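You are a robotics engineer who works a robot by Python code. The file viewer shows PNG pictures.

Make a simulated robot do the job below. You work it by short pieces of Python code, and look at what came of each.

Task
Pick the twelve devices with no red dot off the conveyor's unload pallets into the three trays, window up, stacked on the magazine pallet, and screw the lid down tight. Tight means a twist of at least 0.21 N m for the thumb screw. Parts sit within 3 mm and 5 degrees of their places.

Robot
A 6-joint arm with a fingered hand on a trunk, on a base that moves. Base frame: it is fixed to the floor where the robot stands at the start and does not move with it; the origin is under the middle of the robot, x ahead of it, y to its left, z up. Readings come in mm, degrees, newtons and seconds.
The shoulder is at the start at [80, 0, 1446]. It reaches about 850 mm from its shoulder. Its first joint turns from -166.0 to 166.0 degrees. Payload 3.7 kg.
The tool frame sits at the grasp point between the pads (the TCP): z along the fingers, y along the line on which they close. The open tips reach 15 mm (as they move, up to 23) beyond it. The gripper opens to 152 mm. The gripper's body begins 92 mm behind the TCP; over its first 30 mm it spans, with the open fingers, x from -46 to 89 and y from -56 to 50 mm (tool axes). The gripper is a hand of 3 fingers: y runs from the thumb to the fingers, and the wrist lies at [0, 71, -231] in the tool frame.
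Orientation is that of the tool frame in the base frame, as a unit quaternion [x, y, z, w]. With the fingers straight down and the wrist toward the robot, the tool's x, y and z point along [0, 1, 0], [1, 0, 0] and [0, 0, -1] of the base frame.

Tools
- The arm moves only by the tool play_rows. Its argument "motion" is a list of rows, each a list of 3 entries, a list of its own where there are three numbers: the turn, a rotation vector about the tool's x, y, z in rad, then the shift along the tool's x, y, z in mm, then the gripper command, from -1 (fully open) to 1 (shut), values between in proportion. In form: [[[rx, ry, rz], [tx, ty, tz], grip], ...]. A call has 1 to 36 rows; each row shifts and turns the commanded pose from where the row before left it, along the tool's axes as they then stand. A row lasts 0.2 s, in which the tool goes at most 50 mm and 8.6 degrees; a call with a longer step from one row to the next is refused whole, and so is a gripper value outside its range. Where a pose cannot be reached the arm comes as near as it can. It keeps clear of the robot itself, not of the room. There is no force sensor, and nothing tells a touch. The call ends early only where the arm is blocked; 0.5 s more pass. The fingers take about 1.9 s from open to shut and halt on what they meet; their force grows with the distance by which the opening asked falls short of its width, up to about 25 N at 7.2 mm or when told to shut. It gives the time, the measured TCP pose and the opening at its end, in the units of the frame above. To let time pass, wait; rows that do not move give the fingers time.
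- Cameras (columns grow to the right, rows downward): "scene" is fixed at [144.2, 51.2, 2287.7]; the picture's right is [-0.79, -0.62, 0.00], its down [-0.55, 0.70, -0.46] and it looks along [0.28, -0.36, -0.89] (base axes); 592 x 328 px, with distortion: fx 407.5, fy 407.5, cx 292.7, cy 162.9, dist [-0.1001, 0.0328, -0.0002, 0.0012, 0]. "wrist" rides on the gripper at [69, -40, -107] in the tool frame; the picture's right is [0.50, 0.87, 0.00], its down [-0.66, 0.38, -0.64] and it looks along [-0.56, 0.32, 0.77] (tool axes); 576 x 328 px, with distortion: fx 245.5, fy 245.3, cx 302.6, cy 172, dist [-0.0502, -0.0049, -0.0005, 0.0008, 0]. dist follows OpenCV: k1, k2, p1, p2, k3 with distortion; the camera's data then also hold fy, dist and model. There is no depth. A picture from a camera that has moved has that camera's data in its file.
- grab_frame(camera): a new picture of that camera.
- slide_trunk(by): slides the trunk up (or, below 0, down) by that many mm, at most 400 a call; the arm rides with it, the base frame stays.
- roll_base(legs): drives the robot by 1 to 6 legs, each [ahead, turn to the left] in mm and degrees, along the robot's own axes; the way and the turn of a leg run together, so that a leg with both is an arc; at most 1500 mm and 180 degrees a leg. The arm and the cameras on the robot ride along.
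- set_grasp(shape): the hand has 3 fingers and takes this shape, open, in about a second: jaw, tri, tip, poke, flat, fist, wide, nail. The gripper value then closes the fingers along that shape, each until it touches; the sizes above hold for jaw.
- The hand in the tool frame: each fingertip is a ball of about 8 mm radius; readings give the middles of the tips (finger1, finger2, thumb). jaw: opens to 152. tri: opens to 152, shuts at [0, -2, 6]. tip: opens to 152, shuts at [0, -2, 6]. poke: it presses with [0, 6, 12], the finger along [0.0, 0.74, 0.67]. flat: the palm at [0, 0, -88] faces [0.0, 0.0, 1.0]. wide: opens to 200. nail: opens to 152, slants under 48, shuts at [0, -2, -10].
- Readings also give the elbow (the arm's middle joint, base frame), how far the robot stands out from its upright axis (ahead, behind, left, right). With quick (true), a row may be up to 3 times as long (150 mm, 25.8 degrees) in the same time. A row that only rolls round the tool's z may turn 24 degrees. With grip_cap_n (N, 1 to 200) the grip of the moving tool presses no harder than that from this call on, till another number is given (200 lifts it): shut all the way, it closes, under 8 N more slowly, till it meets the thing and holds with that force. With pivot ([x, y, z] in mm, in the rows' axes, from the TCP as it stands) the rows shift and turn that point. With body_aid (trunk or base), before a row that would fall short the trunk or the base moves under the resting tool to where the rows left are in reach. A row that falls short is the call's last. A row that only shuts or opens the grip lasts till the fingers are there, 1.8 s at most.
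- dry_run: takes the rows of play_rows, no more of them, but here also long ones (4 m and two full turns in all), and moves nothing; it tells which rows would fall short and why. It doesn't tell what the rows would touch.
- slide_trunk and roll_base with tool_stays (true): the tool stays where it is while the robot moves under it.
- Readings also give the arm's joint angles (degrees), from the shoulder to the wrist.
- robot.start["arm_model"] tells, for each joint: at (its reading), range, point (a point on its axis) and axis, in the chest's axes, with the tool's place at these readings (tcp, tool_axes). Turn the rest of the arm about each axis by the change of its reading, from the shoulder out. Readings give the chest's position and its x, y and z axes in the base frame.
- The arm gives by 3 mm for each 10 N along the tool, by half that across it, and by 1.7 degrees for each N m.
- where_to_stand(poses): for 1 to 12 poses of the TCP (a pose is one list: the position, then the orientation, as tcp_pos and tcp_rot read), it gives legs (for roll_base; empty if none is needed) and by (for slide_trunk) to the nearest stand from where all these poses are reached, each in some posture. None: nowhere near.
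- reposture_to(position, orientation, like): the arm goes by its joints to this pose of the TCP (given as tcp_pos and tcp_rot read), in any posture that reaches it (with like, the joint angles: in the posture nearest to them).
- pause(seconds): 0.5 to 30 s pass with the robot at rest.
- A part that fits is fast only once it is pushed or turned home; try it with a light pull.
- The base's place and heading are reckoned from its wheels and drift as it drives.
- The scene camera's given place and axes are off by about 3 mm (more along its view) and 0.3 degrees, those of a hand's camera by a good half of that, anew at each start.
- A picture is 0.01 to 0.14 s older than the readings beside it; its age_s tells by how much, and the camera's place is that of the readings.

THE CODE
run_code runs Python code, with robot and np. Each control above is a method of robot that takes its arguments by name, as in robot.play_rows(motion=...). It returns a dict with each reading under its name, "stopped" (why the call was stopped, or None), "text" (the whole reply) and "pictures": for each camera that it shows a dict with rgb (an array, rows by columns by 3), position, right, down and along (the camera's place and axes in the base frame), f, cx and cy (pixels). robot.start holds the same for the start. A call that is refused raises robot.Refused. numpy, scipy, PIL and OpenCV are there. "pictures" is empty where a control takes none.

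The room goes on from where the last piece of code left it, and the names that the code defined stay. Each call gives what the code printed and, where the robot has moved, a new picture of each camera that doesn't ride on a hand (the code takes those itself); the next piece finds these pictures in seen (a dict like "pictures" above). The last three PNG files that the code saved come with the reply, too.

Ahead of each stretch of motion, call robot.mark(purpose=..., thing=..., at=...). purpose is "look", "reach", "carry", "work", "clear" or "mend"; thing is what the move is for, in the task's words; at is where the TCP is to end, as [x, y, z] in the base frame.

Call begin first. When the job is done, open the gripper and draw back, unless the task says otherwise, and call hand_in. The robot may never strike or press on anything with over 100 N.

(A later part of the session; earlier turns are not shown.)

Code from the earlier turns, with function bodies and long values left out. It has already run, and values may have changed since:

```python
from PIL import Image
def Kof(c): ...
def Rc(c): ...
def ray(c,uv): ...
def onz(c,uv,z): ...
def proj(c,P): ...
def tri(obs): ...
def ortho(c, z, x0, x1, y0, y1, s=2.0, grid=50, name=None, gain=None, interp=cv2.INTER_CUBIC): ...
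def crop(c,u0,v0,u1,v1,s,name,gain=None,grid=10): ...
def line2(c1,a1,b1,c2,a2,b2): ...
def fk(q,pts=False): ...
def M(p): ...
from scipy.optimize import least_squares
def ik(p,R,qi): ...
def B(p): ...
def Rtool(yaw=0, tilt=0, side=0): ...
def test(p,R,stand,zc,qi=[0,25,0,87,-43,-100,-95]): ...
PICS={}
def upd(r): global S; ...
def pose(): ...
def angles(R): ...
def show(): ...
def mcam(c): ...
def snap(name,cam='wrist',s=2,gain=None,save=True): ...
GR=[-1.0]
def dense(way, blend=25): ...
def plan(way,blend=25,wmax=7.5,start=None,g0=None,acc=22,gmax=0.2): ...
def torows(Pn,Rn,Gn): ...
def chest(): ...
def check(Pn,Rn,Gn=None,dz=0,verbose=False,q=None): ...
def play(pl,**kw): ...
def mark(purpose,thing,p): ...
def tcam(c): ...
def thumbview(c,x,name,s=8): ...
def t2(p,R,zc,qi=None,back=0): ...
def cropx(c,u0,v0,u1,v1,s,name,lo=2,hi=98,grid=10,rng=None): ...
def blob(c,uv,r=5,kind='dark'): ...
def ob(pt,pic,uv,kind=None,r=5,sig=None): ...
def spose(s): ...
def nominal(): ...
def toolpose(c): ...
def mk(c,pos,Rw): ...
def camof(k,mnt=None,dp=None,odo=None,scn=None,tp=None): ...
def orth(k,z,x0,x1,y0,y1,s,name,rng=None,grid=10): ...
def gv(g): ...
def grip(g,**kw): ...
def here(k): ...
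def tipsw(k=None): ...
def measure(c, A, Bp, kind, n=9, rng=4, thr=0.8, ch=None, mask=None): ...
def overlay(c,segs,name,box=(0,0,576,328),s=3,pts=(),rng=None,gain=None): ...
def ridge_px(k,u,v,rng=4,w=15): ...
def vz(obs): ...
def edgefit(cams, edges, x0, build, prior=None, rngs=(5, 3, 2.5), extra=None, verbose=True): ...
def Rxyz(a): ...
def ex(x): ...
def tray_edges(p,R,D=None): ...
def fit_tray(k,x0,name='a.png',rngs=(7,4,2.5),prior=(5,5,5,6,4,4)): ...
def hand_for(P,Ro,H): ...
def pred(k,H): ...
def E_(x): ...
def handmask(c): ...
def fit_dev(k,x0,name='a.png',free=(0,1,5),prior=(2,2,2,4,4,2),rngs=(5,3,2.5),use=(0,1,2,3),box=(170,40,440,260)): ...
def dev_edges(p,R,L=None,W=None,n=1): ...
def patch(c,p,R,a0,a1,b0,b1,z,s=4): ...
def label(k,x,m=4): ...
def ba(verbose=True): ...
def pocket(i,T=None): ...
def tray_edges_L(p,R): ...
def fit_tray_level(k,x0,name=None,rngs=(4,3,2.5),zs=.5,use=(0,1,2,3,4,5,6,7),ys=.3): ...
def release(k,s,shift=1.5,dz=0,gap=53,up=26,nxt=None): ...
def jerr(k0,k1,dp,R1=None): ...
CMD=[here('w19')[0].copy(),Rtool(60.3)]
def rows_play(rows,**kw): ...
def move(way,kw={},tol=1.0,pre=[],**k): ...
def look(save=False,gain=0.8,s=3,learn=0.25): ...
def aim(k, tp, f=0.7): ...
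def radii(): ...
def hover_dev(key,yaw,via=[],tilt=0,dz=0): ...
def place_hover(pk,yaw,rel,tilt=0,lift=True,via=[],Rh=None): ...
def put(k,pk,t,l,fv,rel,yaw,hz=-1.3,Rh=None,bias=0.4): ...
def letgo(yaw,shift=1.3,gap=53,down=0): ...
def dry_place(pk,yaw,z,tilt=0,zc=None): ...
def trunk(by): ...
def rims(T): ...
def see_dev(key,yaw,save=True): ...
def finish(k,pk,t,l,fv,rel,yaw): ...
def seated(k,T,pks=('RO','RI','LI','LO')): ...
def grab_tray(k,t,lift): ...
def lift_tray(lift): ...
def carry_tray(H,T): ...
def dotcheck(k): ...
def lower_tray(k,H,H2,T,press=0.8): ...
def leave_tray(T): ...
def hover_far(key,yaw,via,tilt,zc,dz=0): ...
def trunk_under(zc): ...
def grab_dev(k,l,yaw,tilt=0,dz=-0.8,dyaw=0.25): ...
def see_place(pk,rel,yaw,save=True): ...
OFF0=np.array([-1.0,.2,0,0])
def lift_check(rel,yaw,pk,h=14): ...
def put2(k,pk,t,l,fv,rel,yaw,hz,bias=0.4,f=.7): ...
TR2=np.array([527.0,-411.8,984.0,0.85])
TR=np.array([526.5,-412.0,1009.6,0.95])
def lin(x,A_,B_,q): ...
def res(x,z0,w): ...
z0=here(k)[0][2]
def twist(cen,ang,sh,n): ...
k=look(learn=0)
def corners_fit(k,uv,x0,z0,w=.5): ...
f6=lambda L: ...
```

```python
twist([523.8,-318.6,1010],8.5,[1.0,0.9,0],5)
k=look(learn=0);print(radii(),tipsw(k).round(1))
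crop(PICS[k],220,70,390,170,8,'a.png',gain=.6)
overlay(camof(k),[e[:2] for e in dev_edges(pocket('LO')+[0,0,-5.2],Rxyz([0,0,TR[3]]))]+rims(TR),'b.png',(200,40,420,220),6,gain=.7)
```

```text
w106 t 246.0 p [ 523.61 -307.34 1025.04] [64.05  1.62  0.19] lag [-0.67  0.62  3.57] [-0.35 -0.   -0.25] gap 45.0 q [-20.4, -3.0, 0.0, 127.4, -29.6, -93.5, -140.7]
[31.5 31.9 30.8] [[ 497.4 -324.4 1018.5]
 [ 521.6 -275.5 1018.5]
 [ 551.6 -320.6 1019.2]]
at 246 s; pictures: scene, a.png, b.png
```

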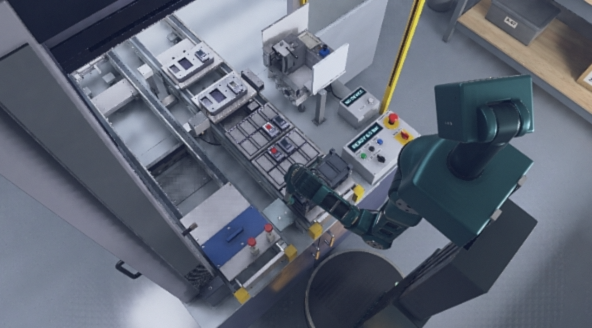

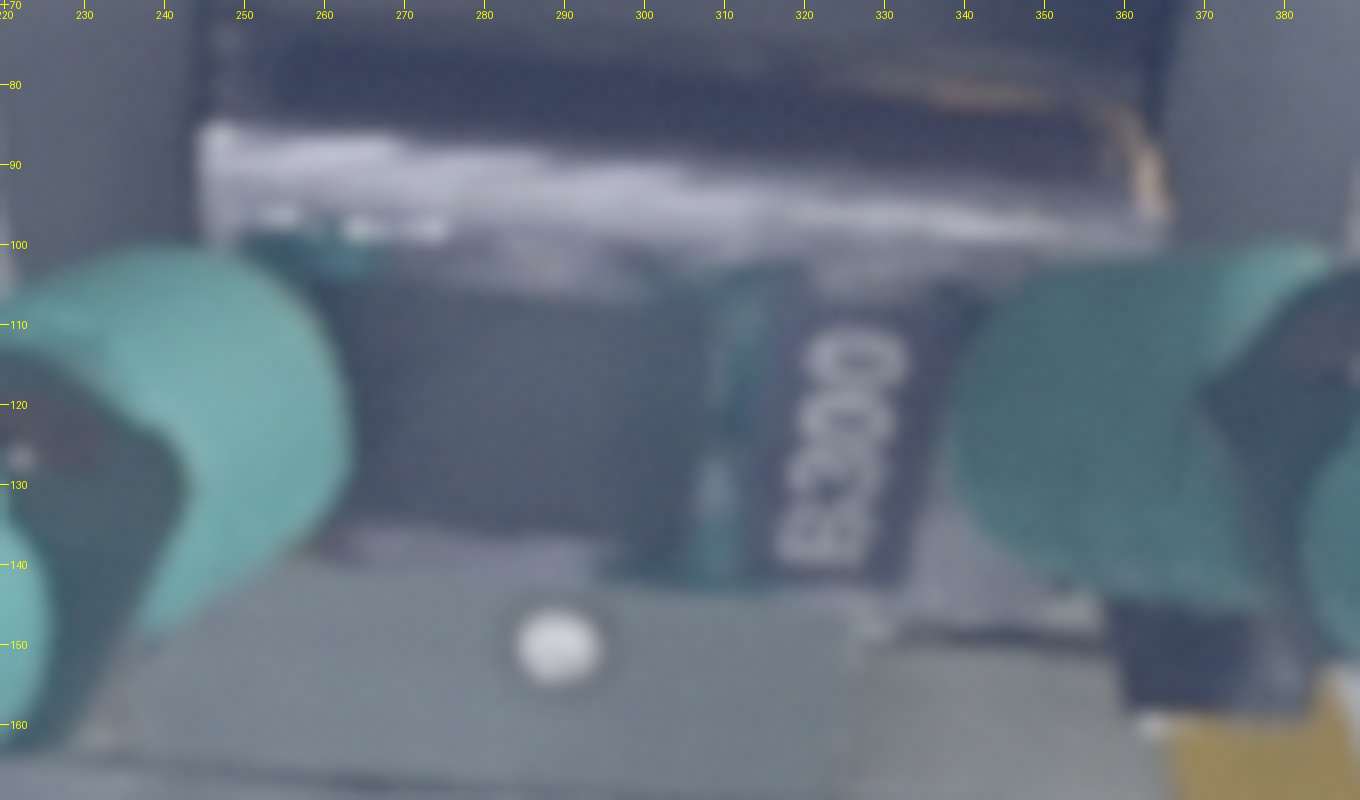

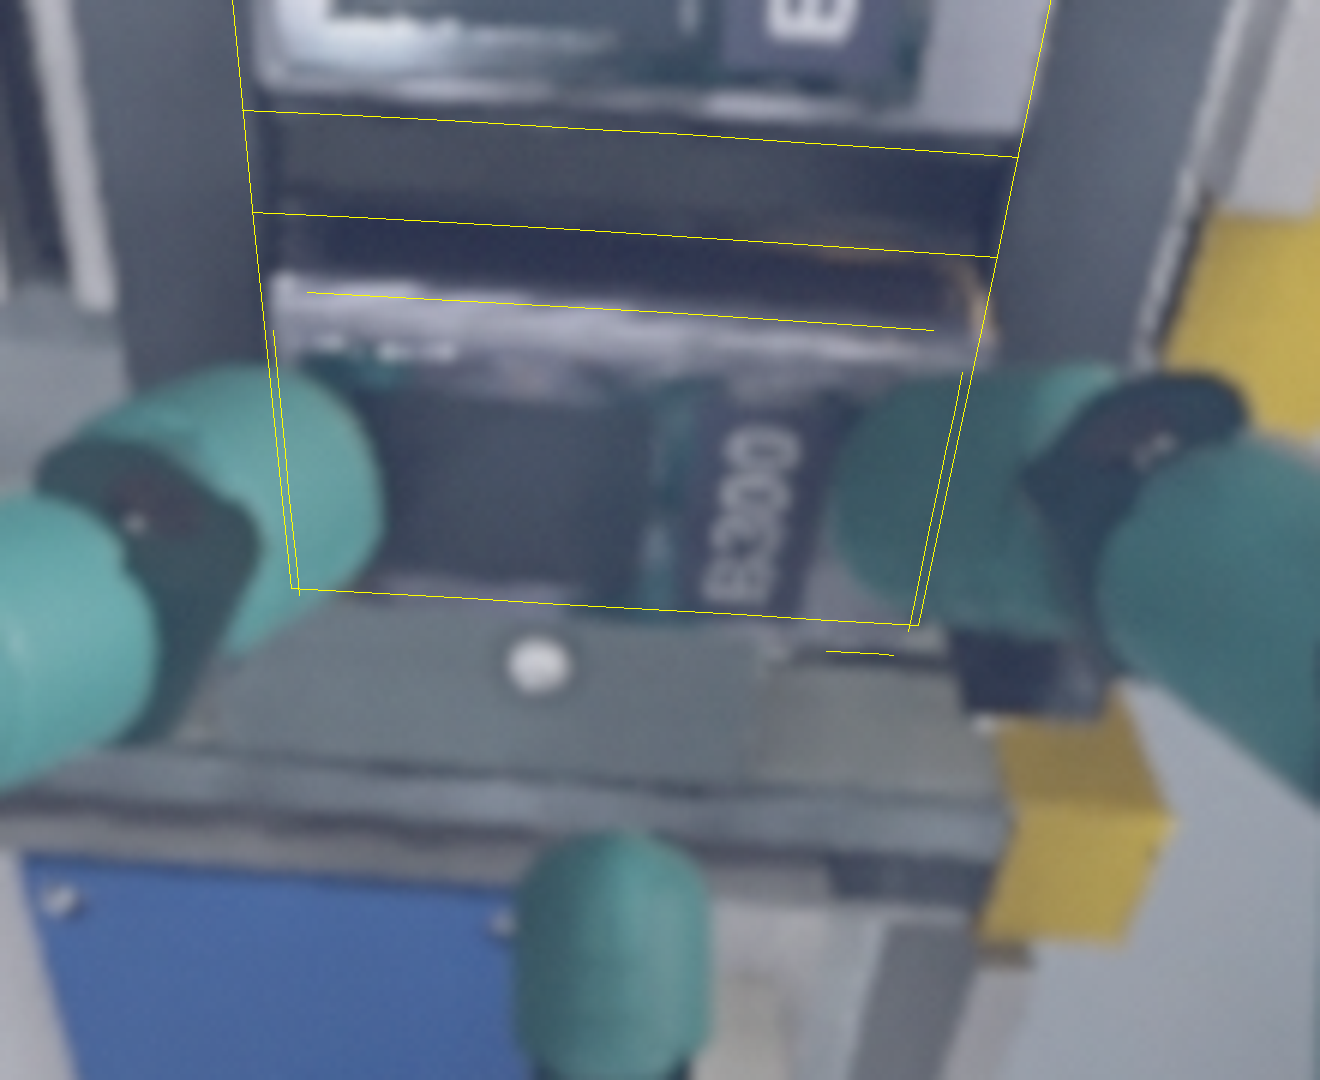

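```python
f8=lambda L:np.array(L)/8+[220-.5,70-.5]
x3=corners_fit(k,f8([(203,125),(1168,208),(1045,625),(818,567),(858,328)]),np.r_[524,-319,1008,-5,0,0],1008,.2)
x0=np.r_[pocket('LI',TR)+[0,0,-5.2],0,0,TR[3]];print('LI',label(k,x0)[0]-x0[:3])
```

```text
w106 [ 524.39 -319.42 1008.31   -4.55   -1.37   -1.48] [-0.3  0.2 -0.8  1.   0.4  0.5 -0.1 -0.   0.8 -1.6  0.1 -1.1 -0.3]
  bottom corners rel pocket [[-32.0, -19.3, 4.6], [-30.5, 14.6, 1.9], [30.0, -21.9, 6.1], [31.5, 12.0, 3.4]]
  tips in device frame [[-26.6, -6.5, 10.4], [-3.7, 42.9, 13.7], [27.5, -1.3, 10.2]]
LI [-0.97  4.08  0.  ]
at 246 s; pictures: none, as the robot has not moved
```

```python
twist([524.4,-319.4,1008],2.4,[0.4,4.0,-1.5],4)
k=look(learn=0);print(radii(),tipsw(k).round(1))
x0=np.r_[pocket('LO',TR)+[0,0,-5.2],0,0,TR[3]];l,sc=label(k,x0);print('LO',l-x0[:3],sc)
overlay(camof(k),[e[:2] for e in dev_edges(pocket('LO')+[0,0,-5.2],Rxyz([0,0,TR[3]]))]+rims(TR),'b.png',(200,40,420,220),6,gain=.7)
```

```text
w107 t 247.3 p [ 525.93 -303.47 1021.41] [66.64  1.48  0.7 ] lag [1.72 0.51 1.44] [ 0.09  0.11 -0.06] gap 44.8 q [-20.3, -3.3, 0.0, 127.1, -27.7, -91.9, -142.2]
[30.2 30.3 28.9] [[ 502.  -321.6 1015.5]
 [ 523.5 -273.2 1014.4]
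 [ 552.8 -314.4 1016. ]]
LO [3.82 1.47 0.  ] 0.9202271699905396
at 247 s; pictures: scene, b.png
```

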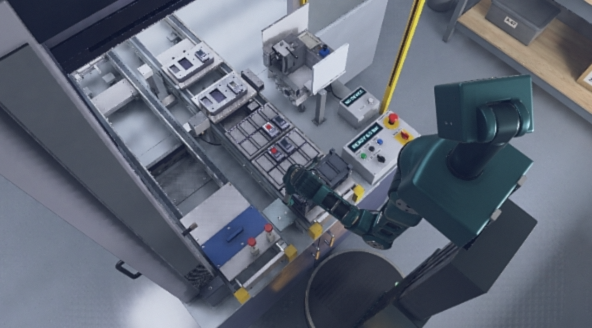

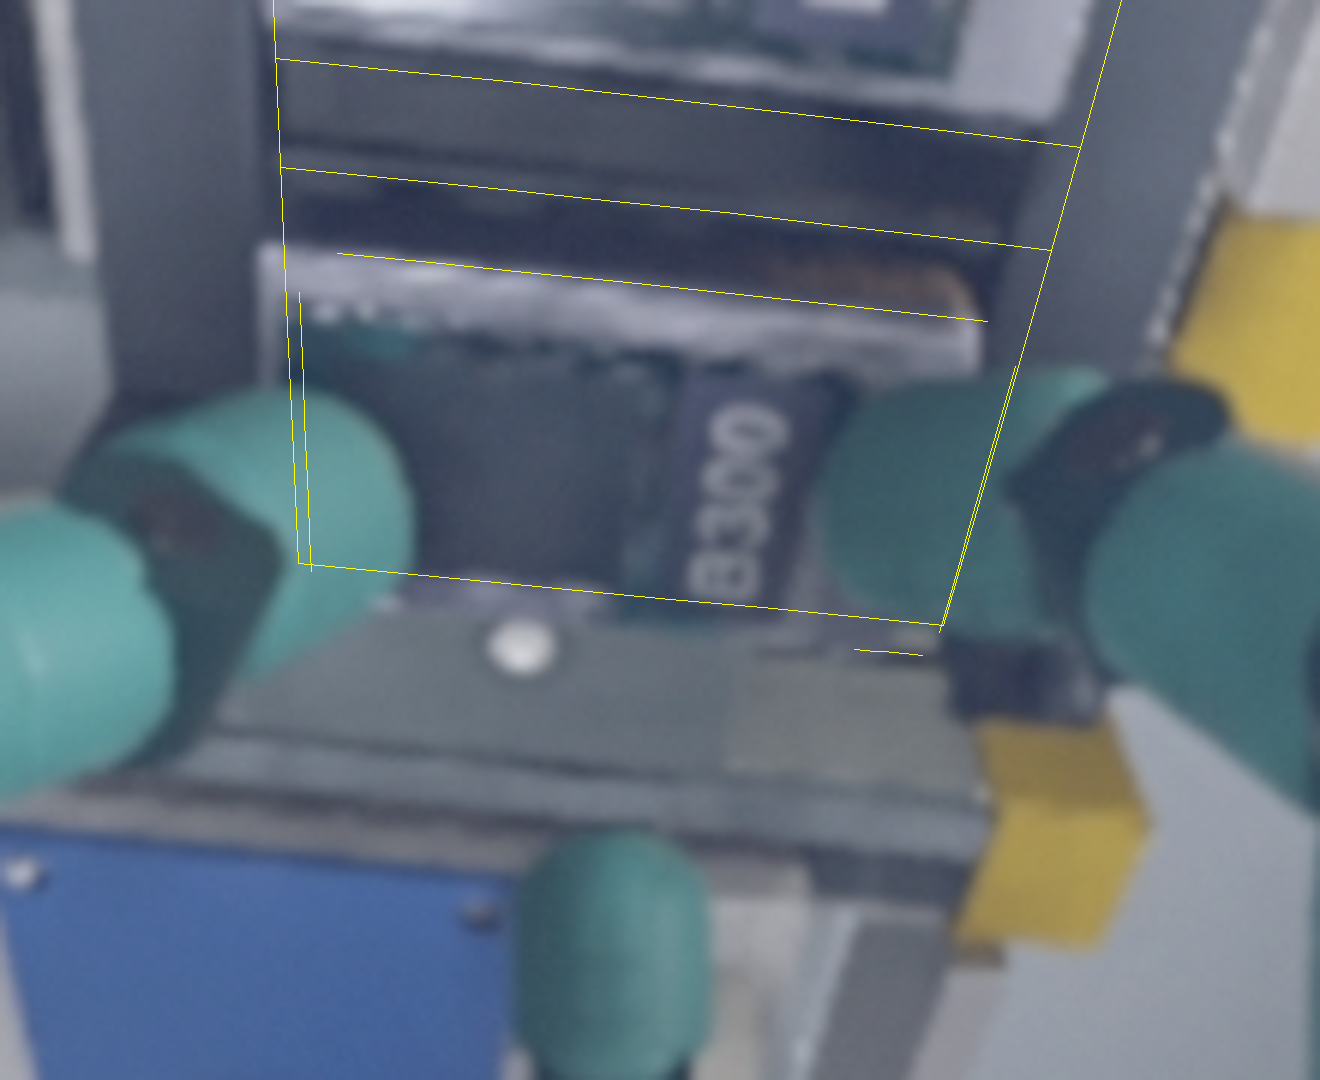

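```python
mark('clear','device in the tray',(535,-345,1048))
p=CMD[0].copy()
move([(p+[0,0,10],CMD[1],GR[0],8,5),((538,-345,1050),Rtool(56,0),gv(56),22)])
k=look(learn=.2)
t=fit_tray_level(k,TR,'b.png',zs=1.0,ys=1.0);print(t);seated(k,t,('LI','LO'));dotcheck(k)
```

```text
rows 5 ik err 0.0 qmin [ -20.   -4.    0.  127.  -30. -100. -144.] qmax [ -13.    2.    0.  129.  -28.  -91. -142.] elbow zmin [ 234. -372. 1135.]
w108 t 248.8 p [ 537.85 -345.15 1051.01] [56.3   0.11  0.11] lag [-0.15 -0.15  1.01] [ 0.11 -0.11  0.3 ] gap 54.9 q [-12.7, 1.7, 0.0, 129.1, -29.6, -100.5, -144.2]
w108 tray [ 527.73 -412.74 1010.3     0.4 ] +- [0.12 0.07 0.31 0.1 ]
[ 527.73 -412.74 1010.3     0.4 ]
LI label off [-0.53 -0.22] 0.92
LO label off [0.64 1.72] 0.89
red dot seen off by [0.52 0.38]
at 249 s; pictures: scene, b.png, a.png
```

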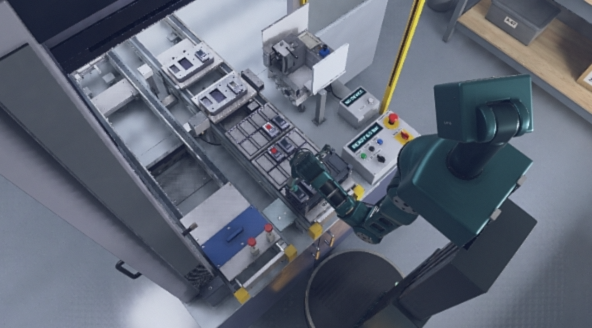

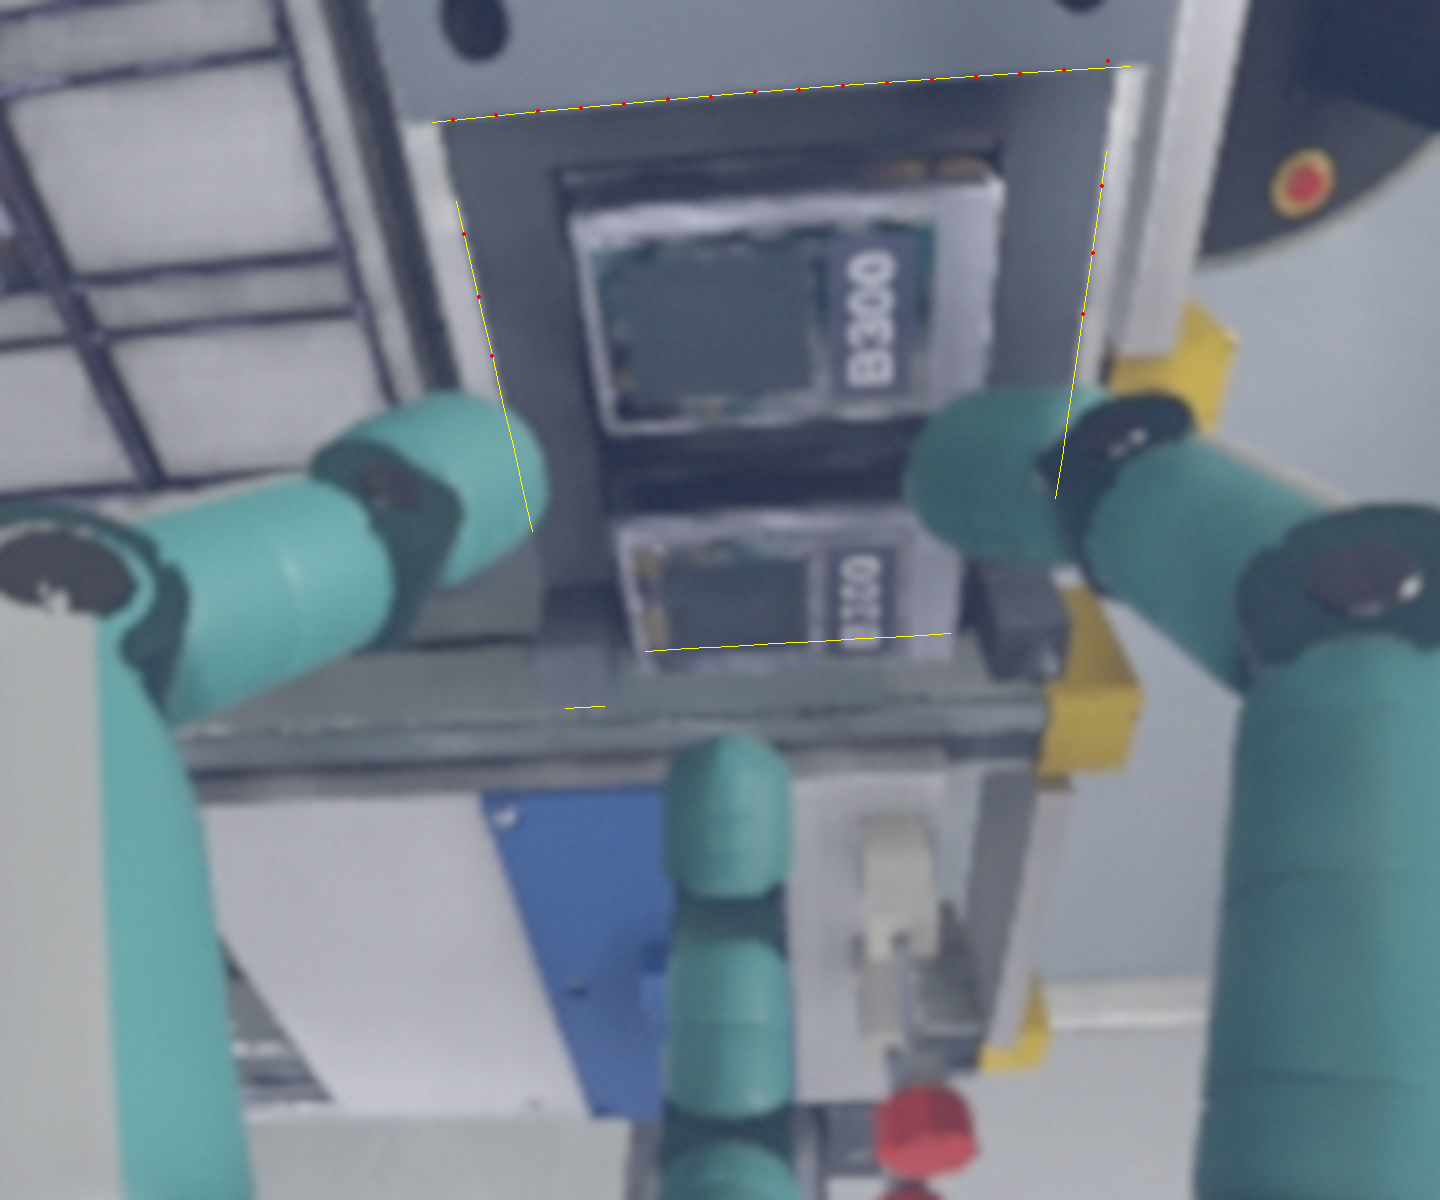

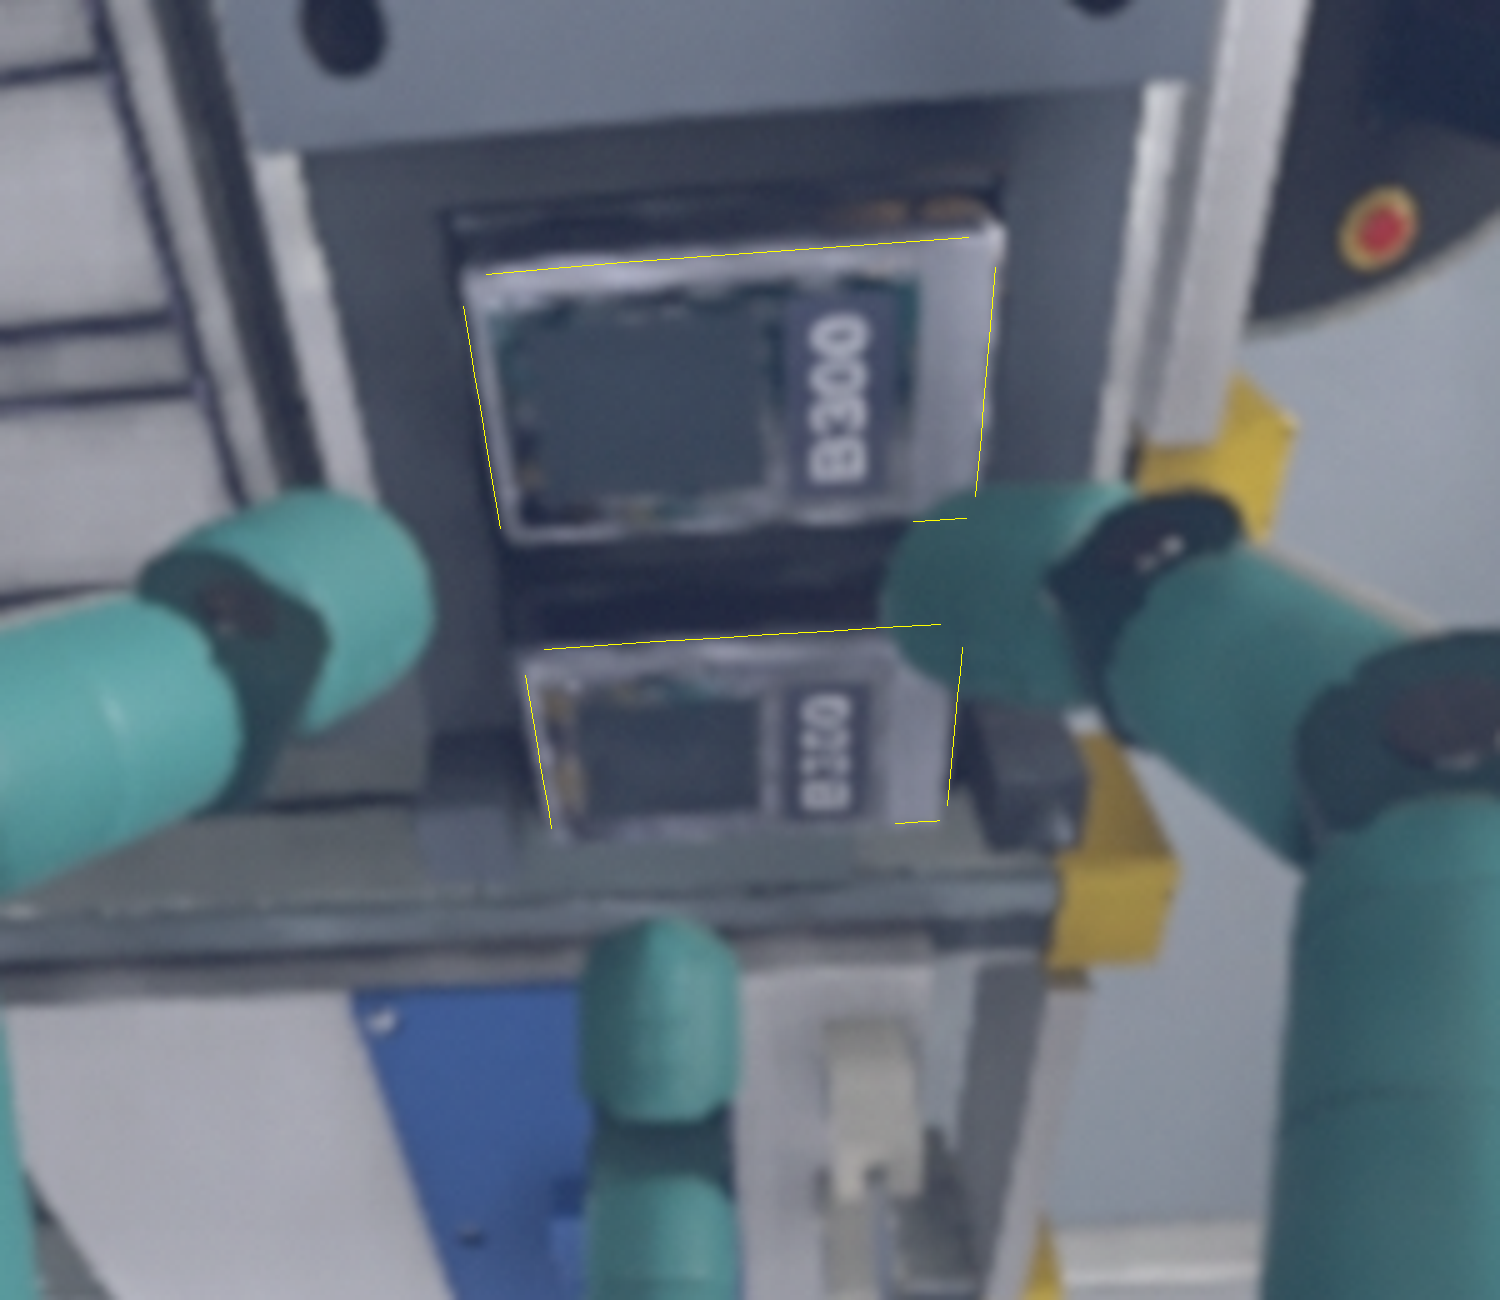

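```python
TR=np.array([527.5,-412.7,1009.7,0.45])
hover_dev((2,3),0,[((630,-385,1035),Rtool(32),gv(56),42,40)])
k,l,sc=see_dev((2,3),0)
l[0]-=.6
k2,rel=grab_dev(k,l,0)
```

```text
rows 11 ik err 0.0 qmin [ -13.    2.    0.   48.  -40. -100. -144.] qmax [  1.  40.   0. 129. -30. -90. -88.] elbow zmin [ 266. -365. 1137.]
w109 t 251.5 p [ 731.1  -429.4   967.76] [ 0.16 -0.05 -0.25] lag [-0.2   0.    0.76] [-0.25  0.05 -0.09] gap 54.9 q [0.7, 40.5, 0.0, 47.9, -40.2, -90.2, -87.6]
edges [(0, 0, 13, -0.0), (0, 1, 12, -0.0)]
w109 dev [ 731.68 -437.07  940.7     0.      0.     -0.74] +- [0.06 0.07 0.22] rel TCP [  0.58  -7.67 -27.06]
label [ 732.33 -437.04  940.7 ] 0.95 shift [1.03 0.66] radii [35.6 36.4 35.4]
rows 4 ik err 0.0 qmin [  1.  40.   0.  39. -40. -90. -88.] qmax [  1.  42.   0.  48. -40. -84. -83.] elbow zmin [ 470. -368. 1239.]
w110 t 252.8 p [ 731.68 -428.67  942.46] [ 0.26 -0.03 -0.28] lag [ 0.17 -0.11  0.66] [-0.28  0.03  0.01] gap 54.9 q [0.6, 42.4, 0.0, 38.6, -40.4, -84.5, -82.7]
w111 t 253.7 p [ 731.65 -427.    941.62] [ 0.3  -0.   -0.15] lag [ 0.14  1.55 -0.18] [-0.15  0.    0.05] gap 49.3 q [0.5, 42.4, 0.0, 38.6, -40.3, -84.5, -82.7]
radii [32.6 32.1 33.1] tips [[703.1, -411.3, 935.7], [759.7, -411.4, 935.1], [732.0, -460.1, 935.4]]
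label [ 732.37 -436.27  940.7 ] 0.9445227980613708 rel [ 0.72 -9.27 -0.92]
at 254 s; pictures: scene, pick.png
```

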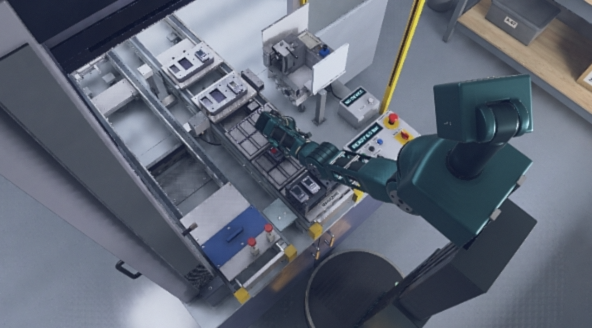

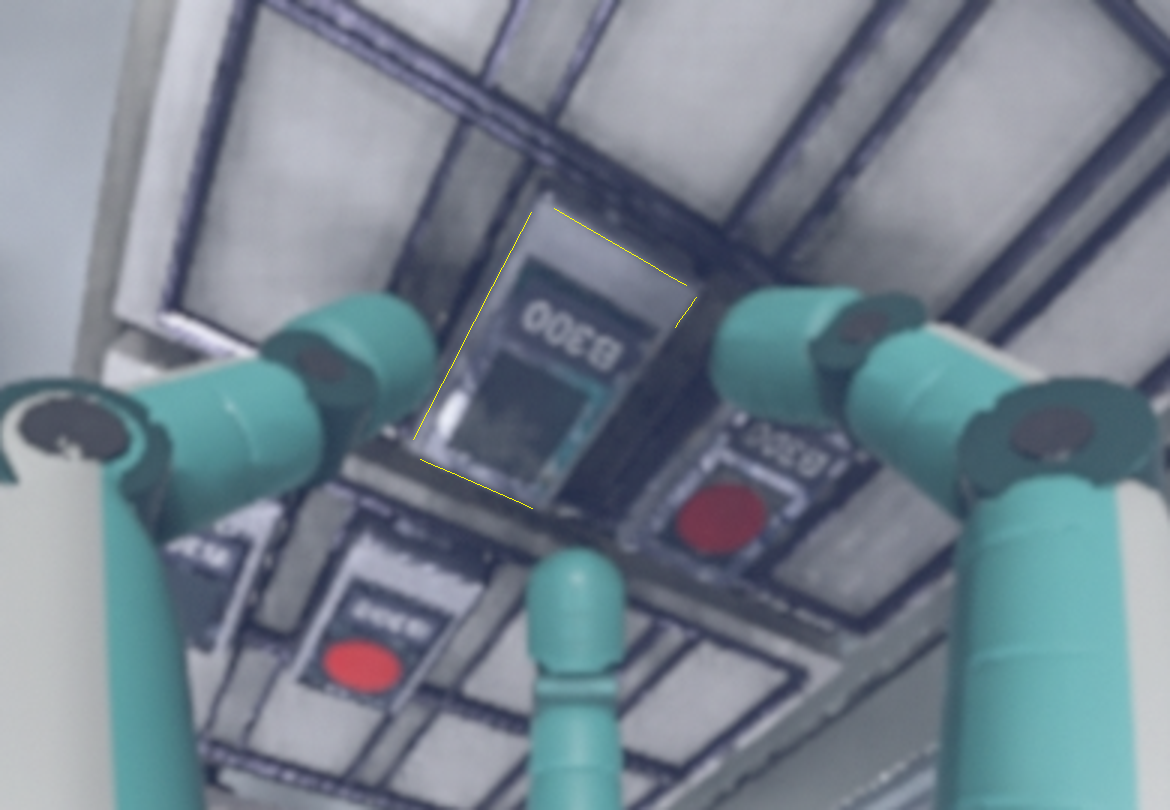

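```python
k=lift_check(rel,0,'RI')
R=Rtool(TR[3]);g=GR[0];tp=pocket('RI',TR+OFF0)+[-rel[0]+.5,9.2,0];tp[2]=TR[2]-rel[2]+15
move([(CMD[0]+[-3,-2,30],CMD[1],g,30,14),((625,-449,1026),R,g,42,30),(tp+[10,0,2],R,g,30,8),(tp,R,g,10)],acc=18)
k,t,l,fv=see_place('RI',rel,0)
I1=orth(k,TR[2]-17,480,575,-535,-415,8,'a.png',rng=(30,150))
```

```text
rows 2 ik err 0.0 qmin [  1.  41.   0.  39. -40. -88. -86.] qmax [  1.  42.   0.  44. -40. -84. -83.] elbow zmin [ 474. -367. 1243.]
w112 t 254.5 p [ 731.93 -428.21  956.52] [ 0.27 -0.01 -0.28] lag [0.4  0.11 0.75] [-0.26  0.01  0.02] gap 47.7 q [0.5, 41.0, 0.0, 44.5, -40.3, -87.9, -85.6]
held [ 0.63 -9.59 -0.92] 0.93 [30.2 29.2 33.1]
rows 9 ik err 0.0 qmin [   1.    5.    0.   44.  -45. -115. -113.] qmax [  3.  41.   0. 118. -40. -88. -86.] elbow zmin [ 289. -376. 1140.]
w113 t 256.8 p [ 525.48 -446.6  1025.71] [ 0.2  -0.11 -0.02] lag [-1.15  0.7   0.08] [-0.02  0.11 -0.25] gap 48.7 q [2.7, 5.2, 0.0, 118.3, -45.2, -115.1, -113.3]
label [ 526.48 -456.15 1024.78] 0.9 rel [ 1.   -9.56 -0.92] finger v -9.1 radii [29.2 29.2 33.1] off pocket [-0.36  0.35 15.08]
at 257 s; pictures: scene, place.png, a.png
```

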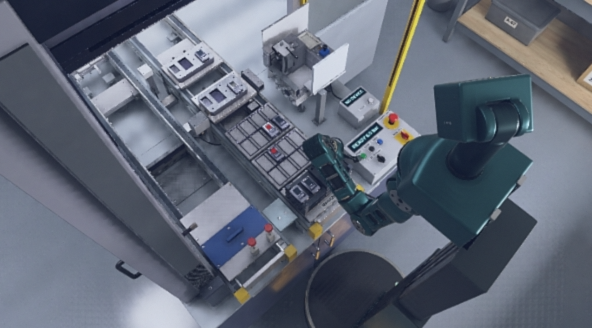

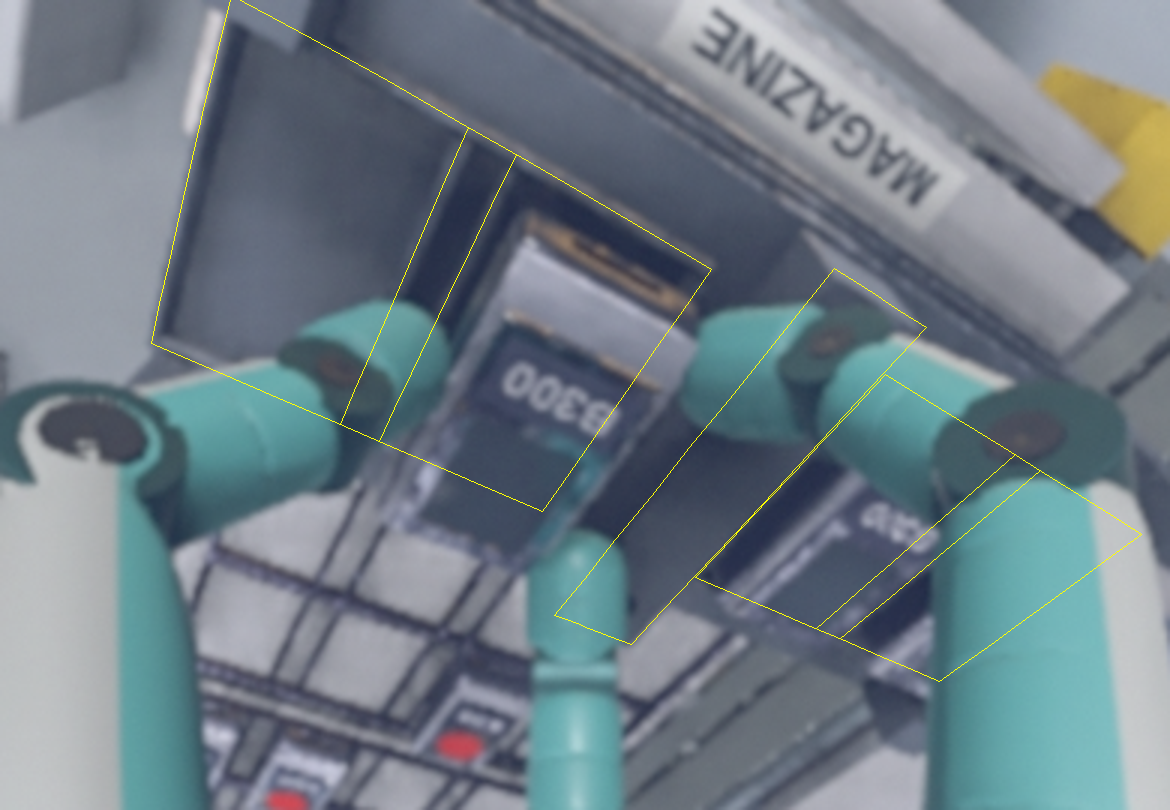

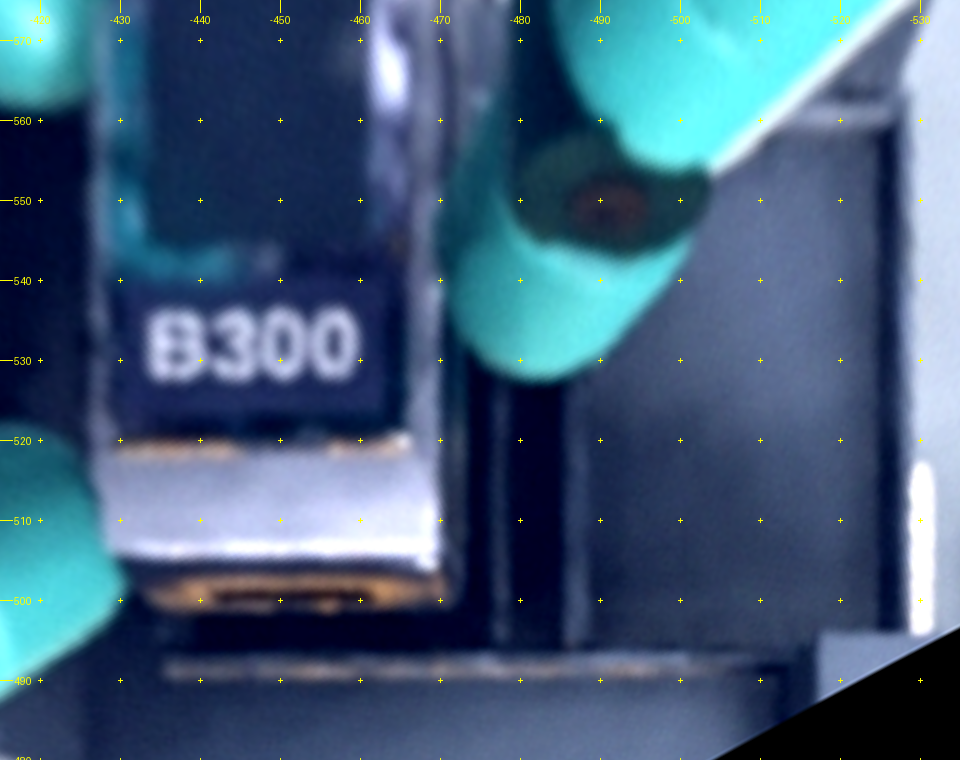

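```python
OFF0=np.array([-1.0,-.05,0,0]);t=TR+OFF0
put2(k,'RI',t+[.6,0,0,0],l,fv,rel,0,hz=2.6,bias=-0.3)
k,t,l,fv=see_place('RI',rel,0);print(tipsw(k).round(1))
I1=orth(k,TR[2]-17,480,575,-535,-415,8,'a.png',rng=(30,150))
```

```text
rows 2 ik err 0.0 qmin [   3.    4.    0.  116.  -45. -115. -113.] qmax [   3.    5.    0.  118.  -44. -113. -111.] elbow zmin [ 284. -377. 1139.]
w114 t 257.7 p [ 527.74 -448.42 1012.67] [ 0.24 -0.28  0.02] lag [ 0.69 -0.93 -0.51] [ 0.03  0.25 -0.15] gap 48.7 q [3.0, 4.7, 0.0, 116.1, -44.2, -113.1, -111.5]
label [ 528.68 -457.92 1011.74] 0.9 rel [ 0.94 -9.49 -0.92] finger v -9.1 radii [29.2 29.2 33.1] off pocket [ 1.83 -1.17  2.04]
[[ 502.1 -434.2 1007.5]
 [ 552.4 -432.8 1007.1]
 [ 528.  -481.5 1006.4]]
at 258 s; pictures: scene, place.png, a.png
```

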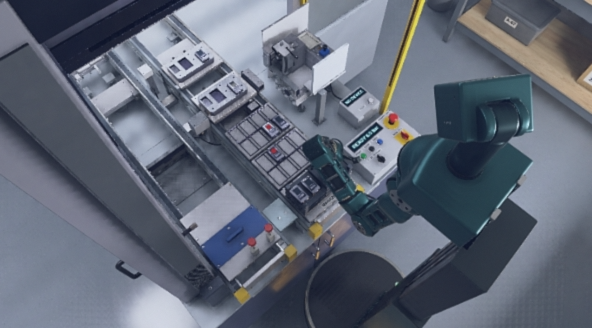

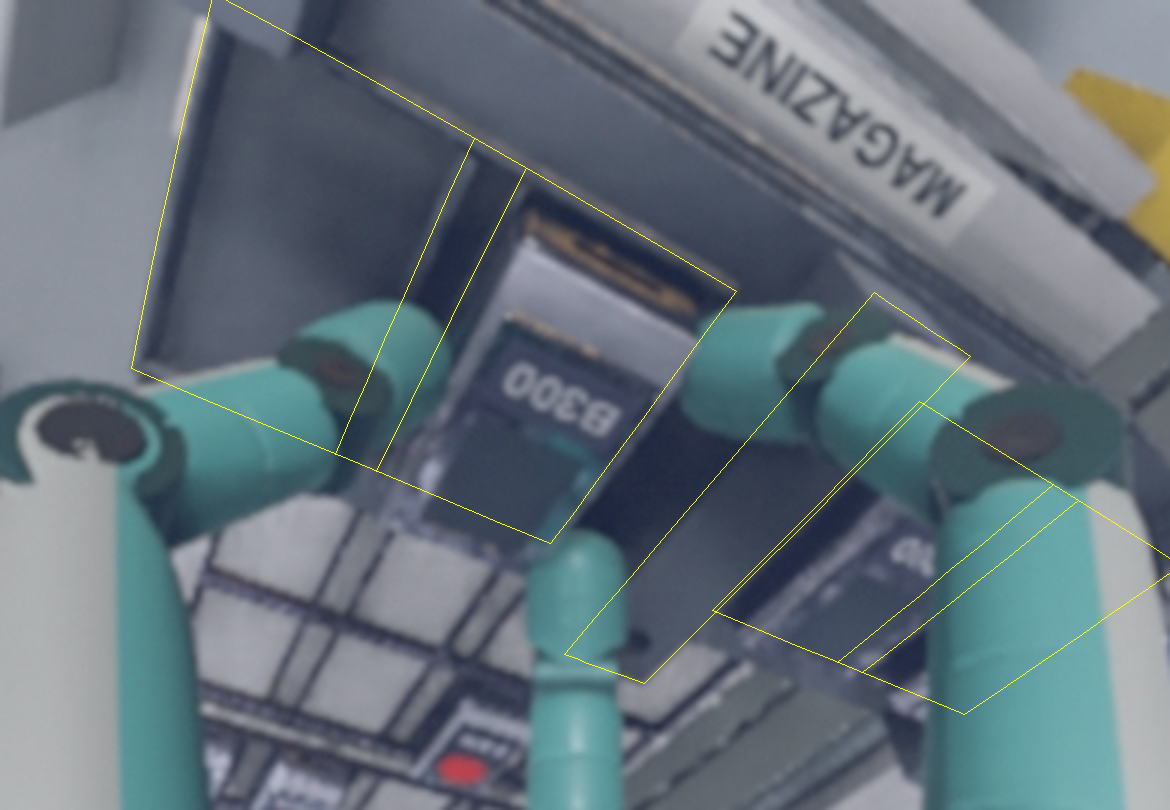

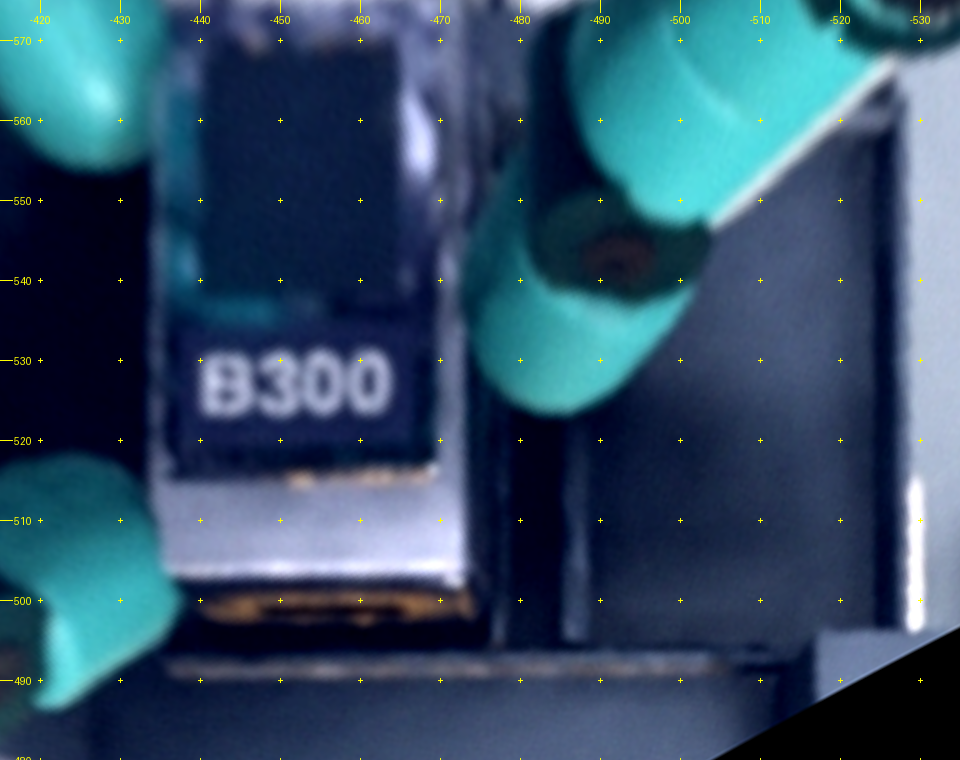

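```python
T_=lambda d:(CMD[1].T@np.array(d,float)).tolist();Z3=[0,0,0]
rows_play([[Z3,T_([-1.0,1.2,-1.4]),GR[0]],[Z3,Z3,GR[0]]]);print(pose()[0])
mark('clear','device in the tray',CMD[0]+[0,0,20])
rows_play([[Z3,T_([0,-.4,-.3]),gv(52)],[Z3,T_([0,-1.0,0]),gv(52)],[Z3,Z3,gv(52)]])
move([(CMD[0]+[0,-.8,11],CMD[1].copy(),GR[0],9,0),(CMD[0]+[3,-4,19],CMD[1],gv(54),14)])
k=look(learn=.1);seated(k,TR+OFF0,('RI',))
```

```text
[ 526.81 -448.64 1012.4 ]
rows 3 ik err 0.0 qmin [   3.    4.    0.  116.  -45. -115. -115.] qmax [   4.    6.    0.  118.  -44. -113. -111.] elbow zmin [ 283. -377. 1140.]
w115 t 260.7 p [ 528.62 -452.26 1029.86] [ 0.22 -0.23  0.07] lag [-0.6  -0.34 -0.49] [ 0.07  0.14 -0.13] gap 55.4 q [3.7, 6.2, 0.0, 118.4, -45.2, -115.3, -114.8]
RI label off [1.9  1.36] 0.87
at 261 s; pictures: scene, a.png
```

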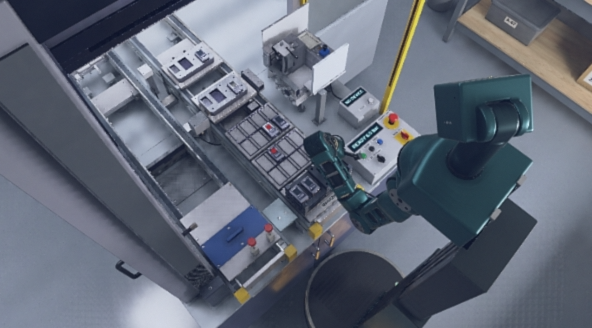

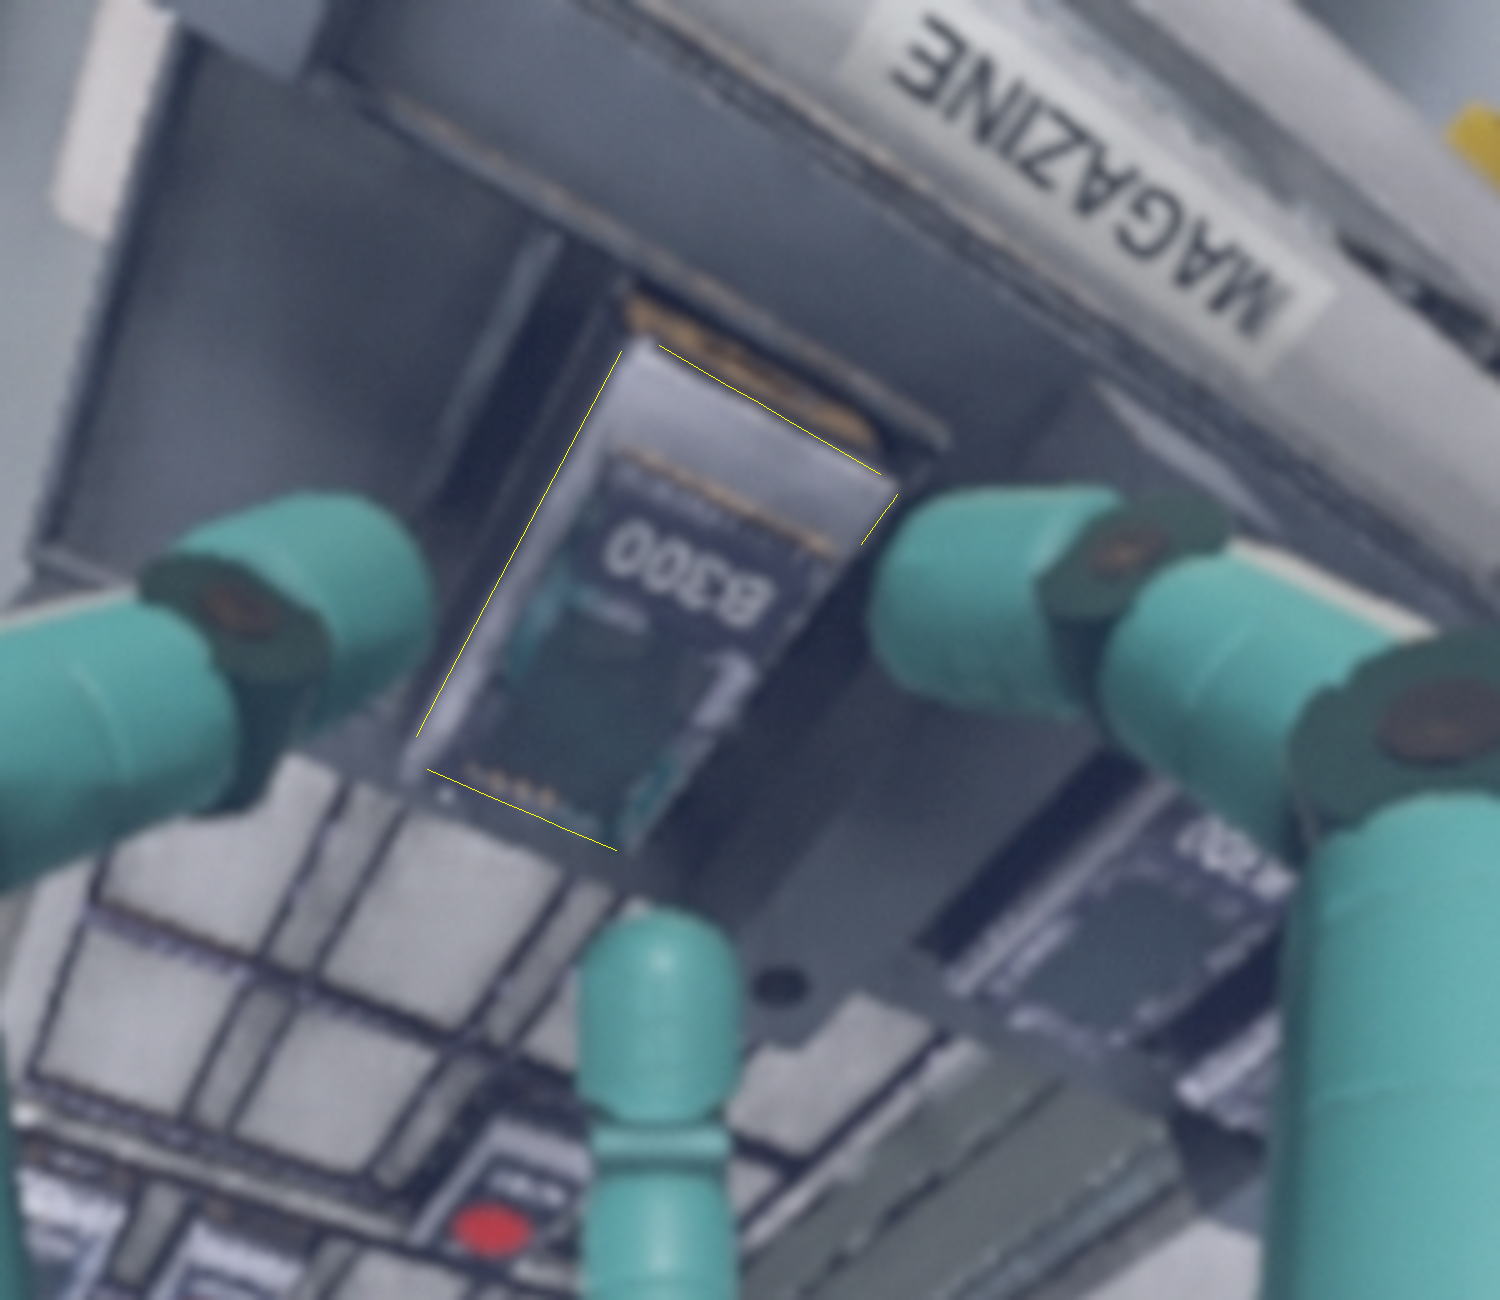

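```python
A_=orth('w68',TR2[2]-5.2,485,570,-490,-425,9,None,rng=(30,170));B_=orth('w115',TR[2]-5.2,485,570,-491,-426,9,None,rng=(30,170))
I=Image.new('RGB',(A_.width*2,A_.height));I.paste(A_,(0,0));I.paste(B_,(A_.width,0));I.save('a.png')
A_=orth('w67',986.76,485,570,-490,-425,9,None,rng=(30,170));B_=orth('w114',1011.74,486,571,-492.5,-427.5,9,None,rng=(30,170))
I=Image.new('RGB',(A_.width*2,A_.height));I.paste(A_,(0,0));I.paste(B_,(A_.width,0));I.save('b.png')
```

```text
at 261 s; pictures: a.png, b.png
```

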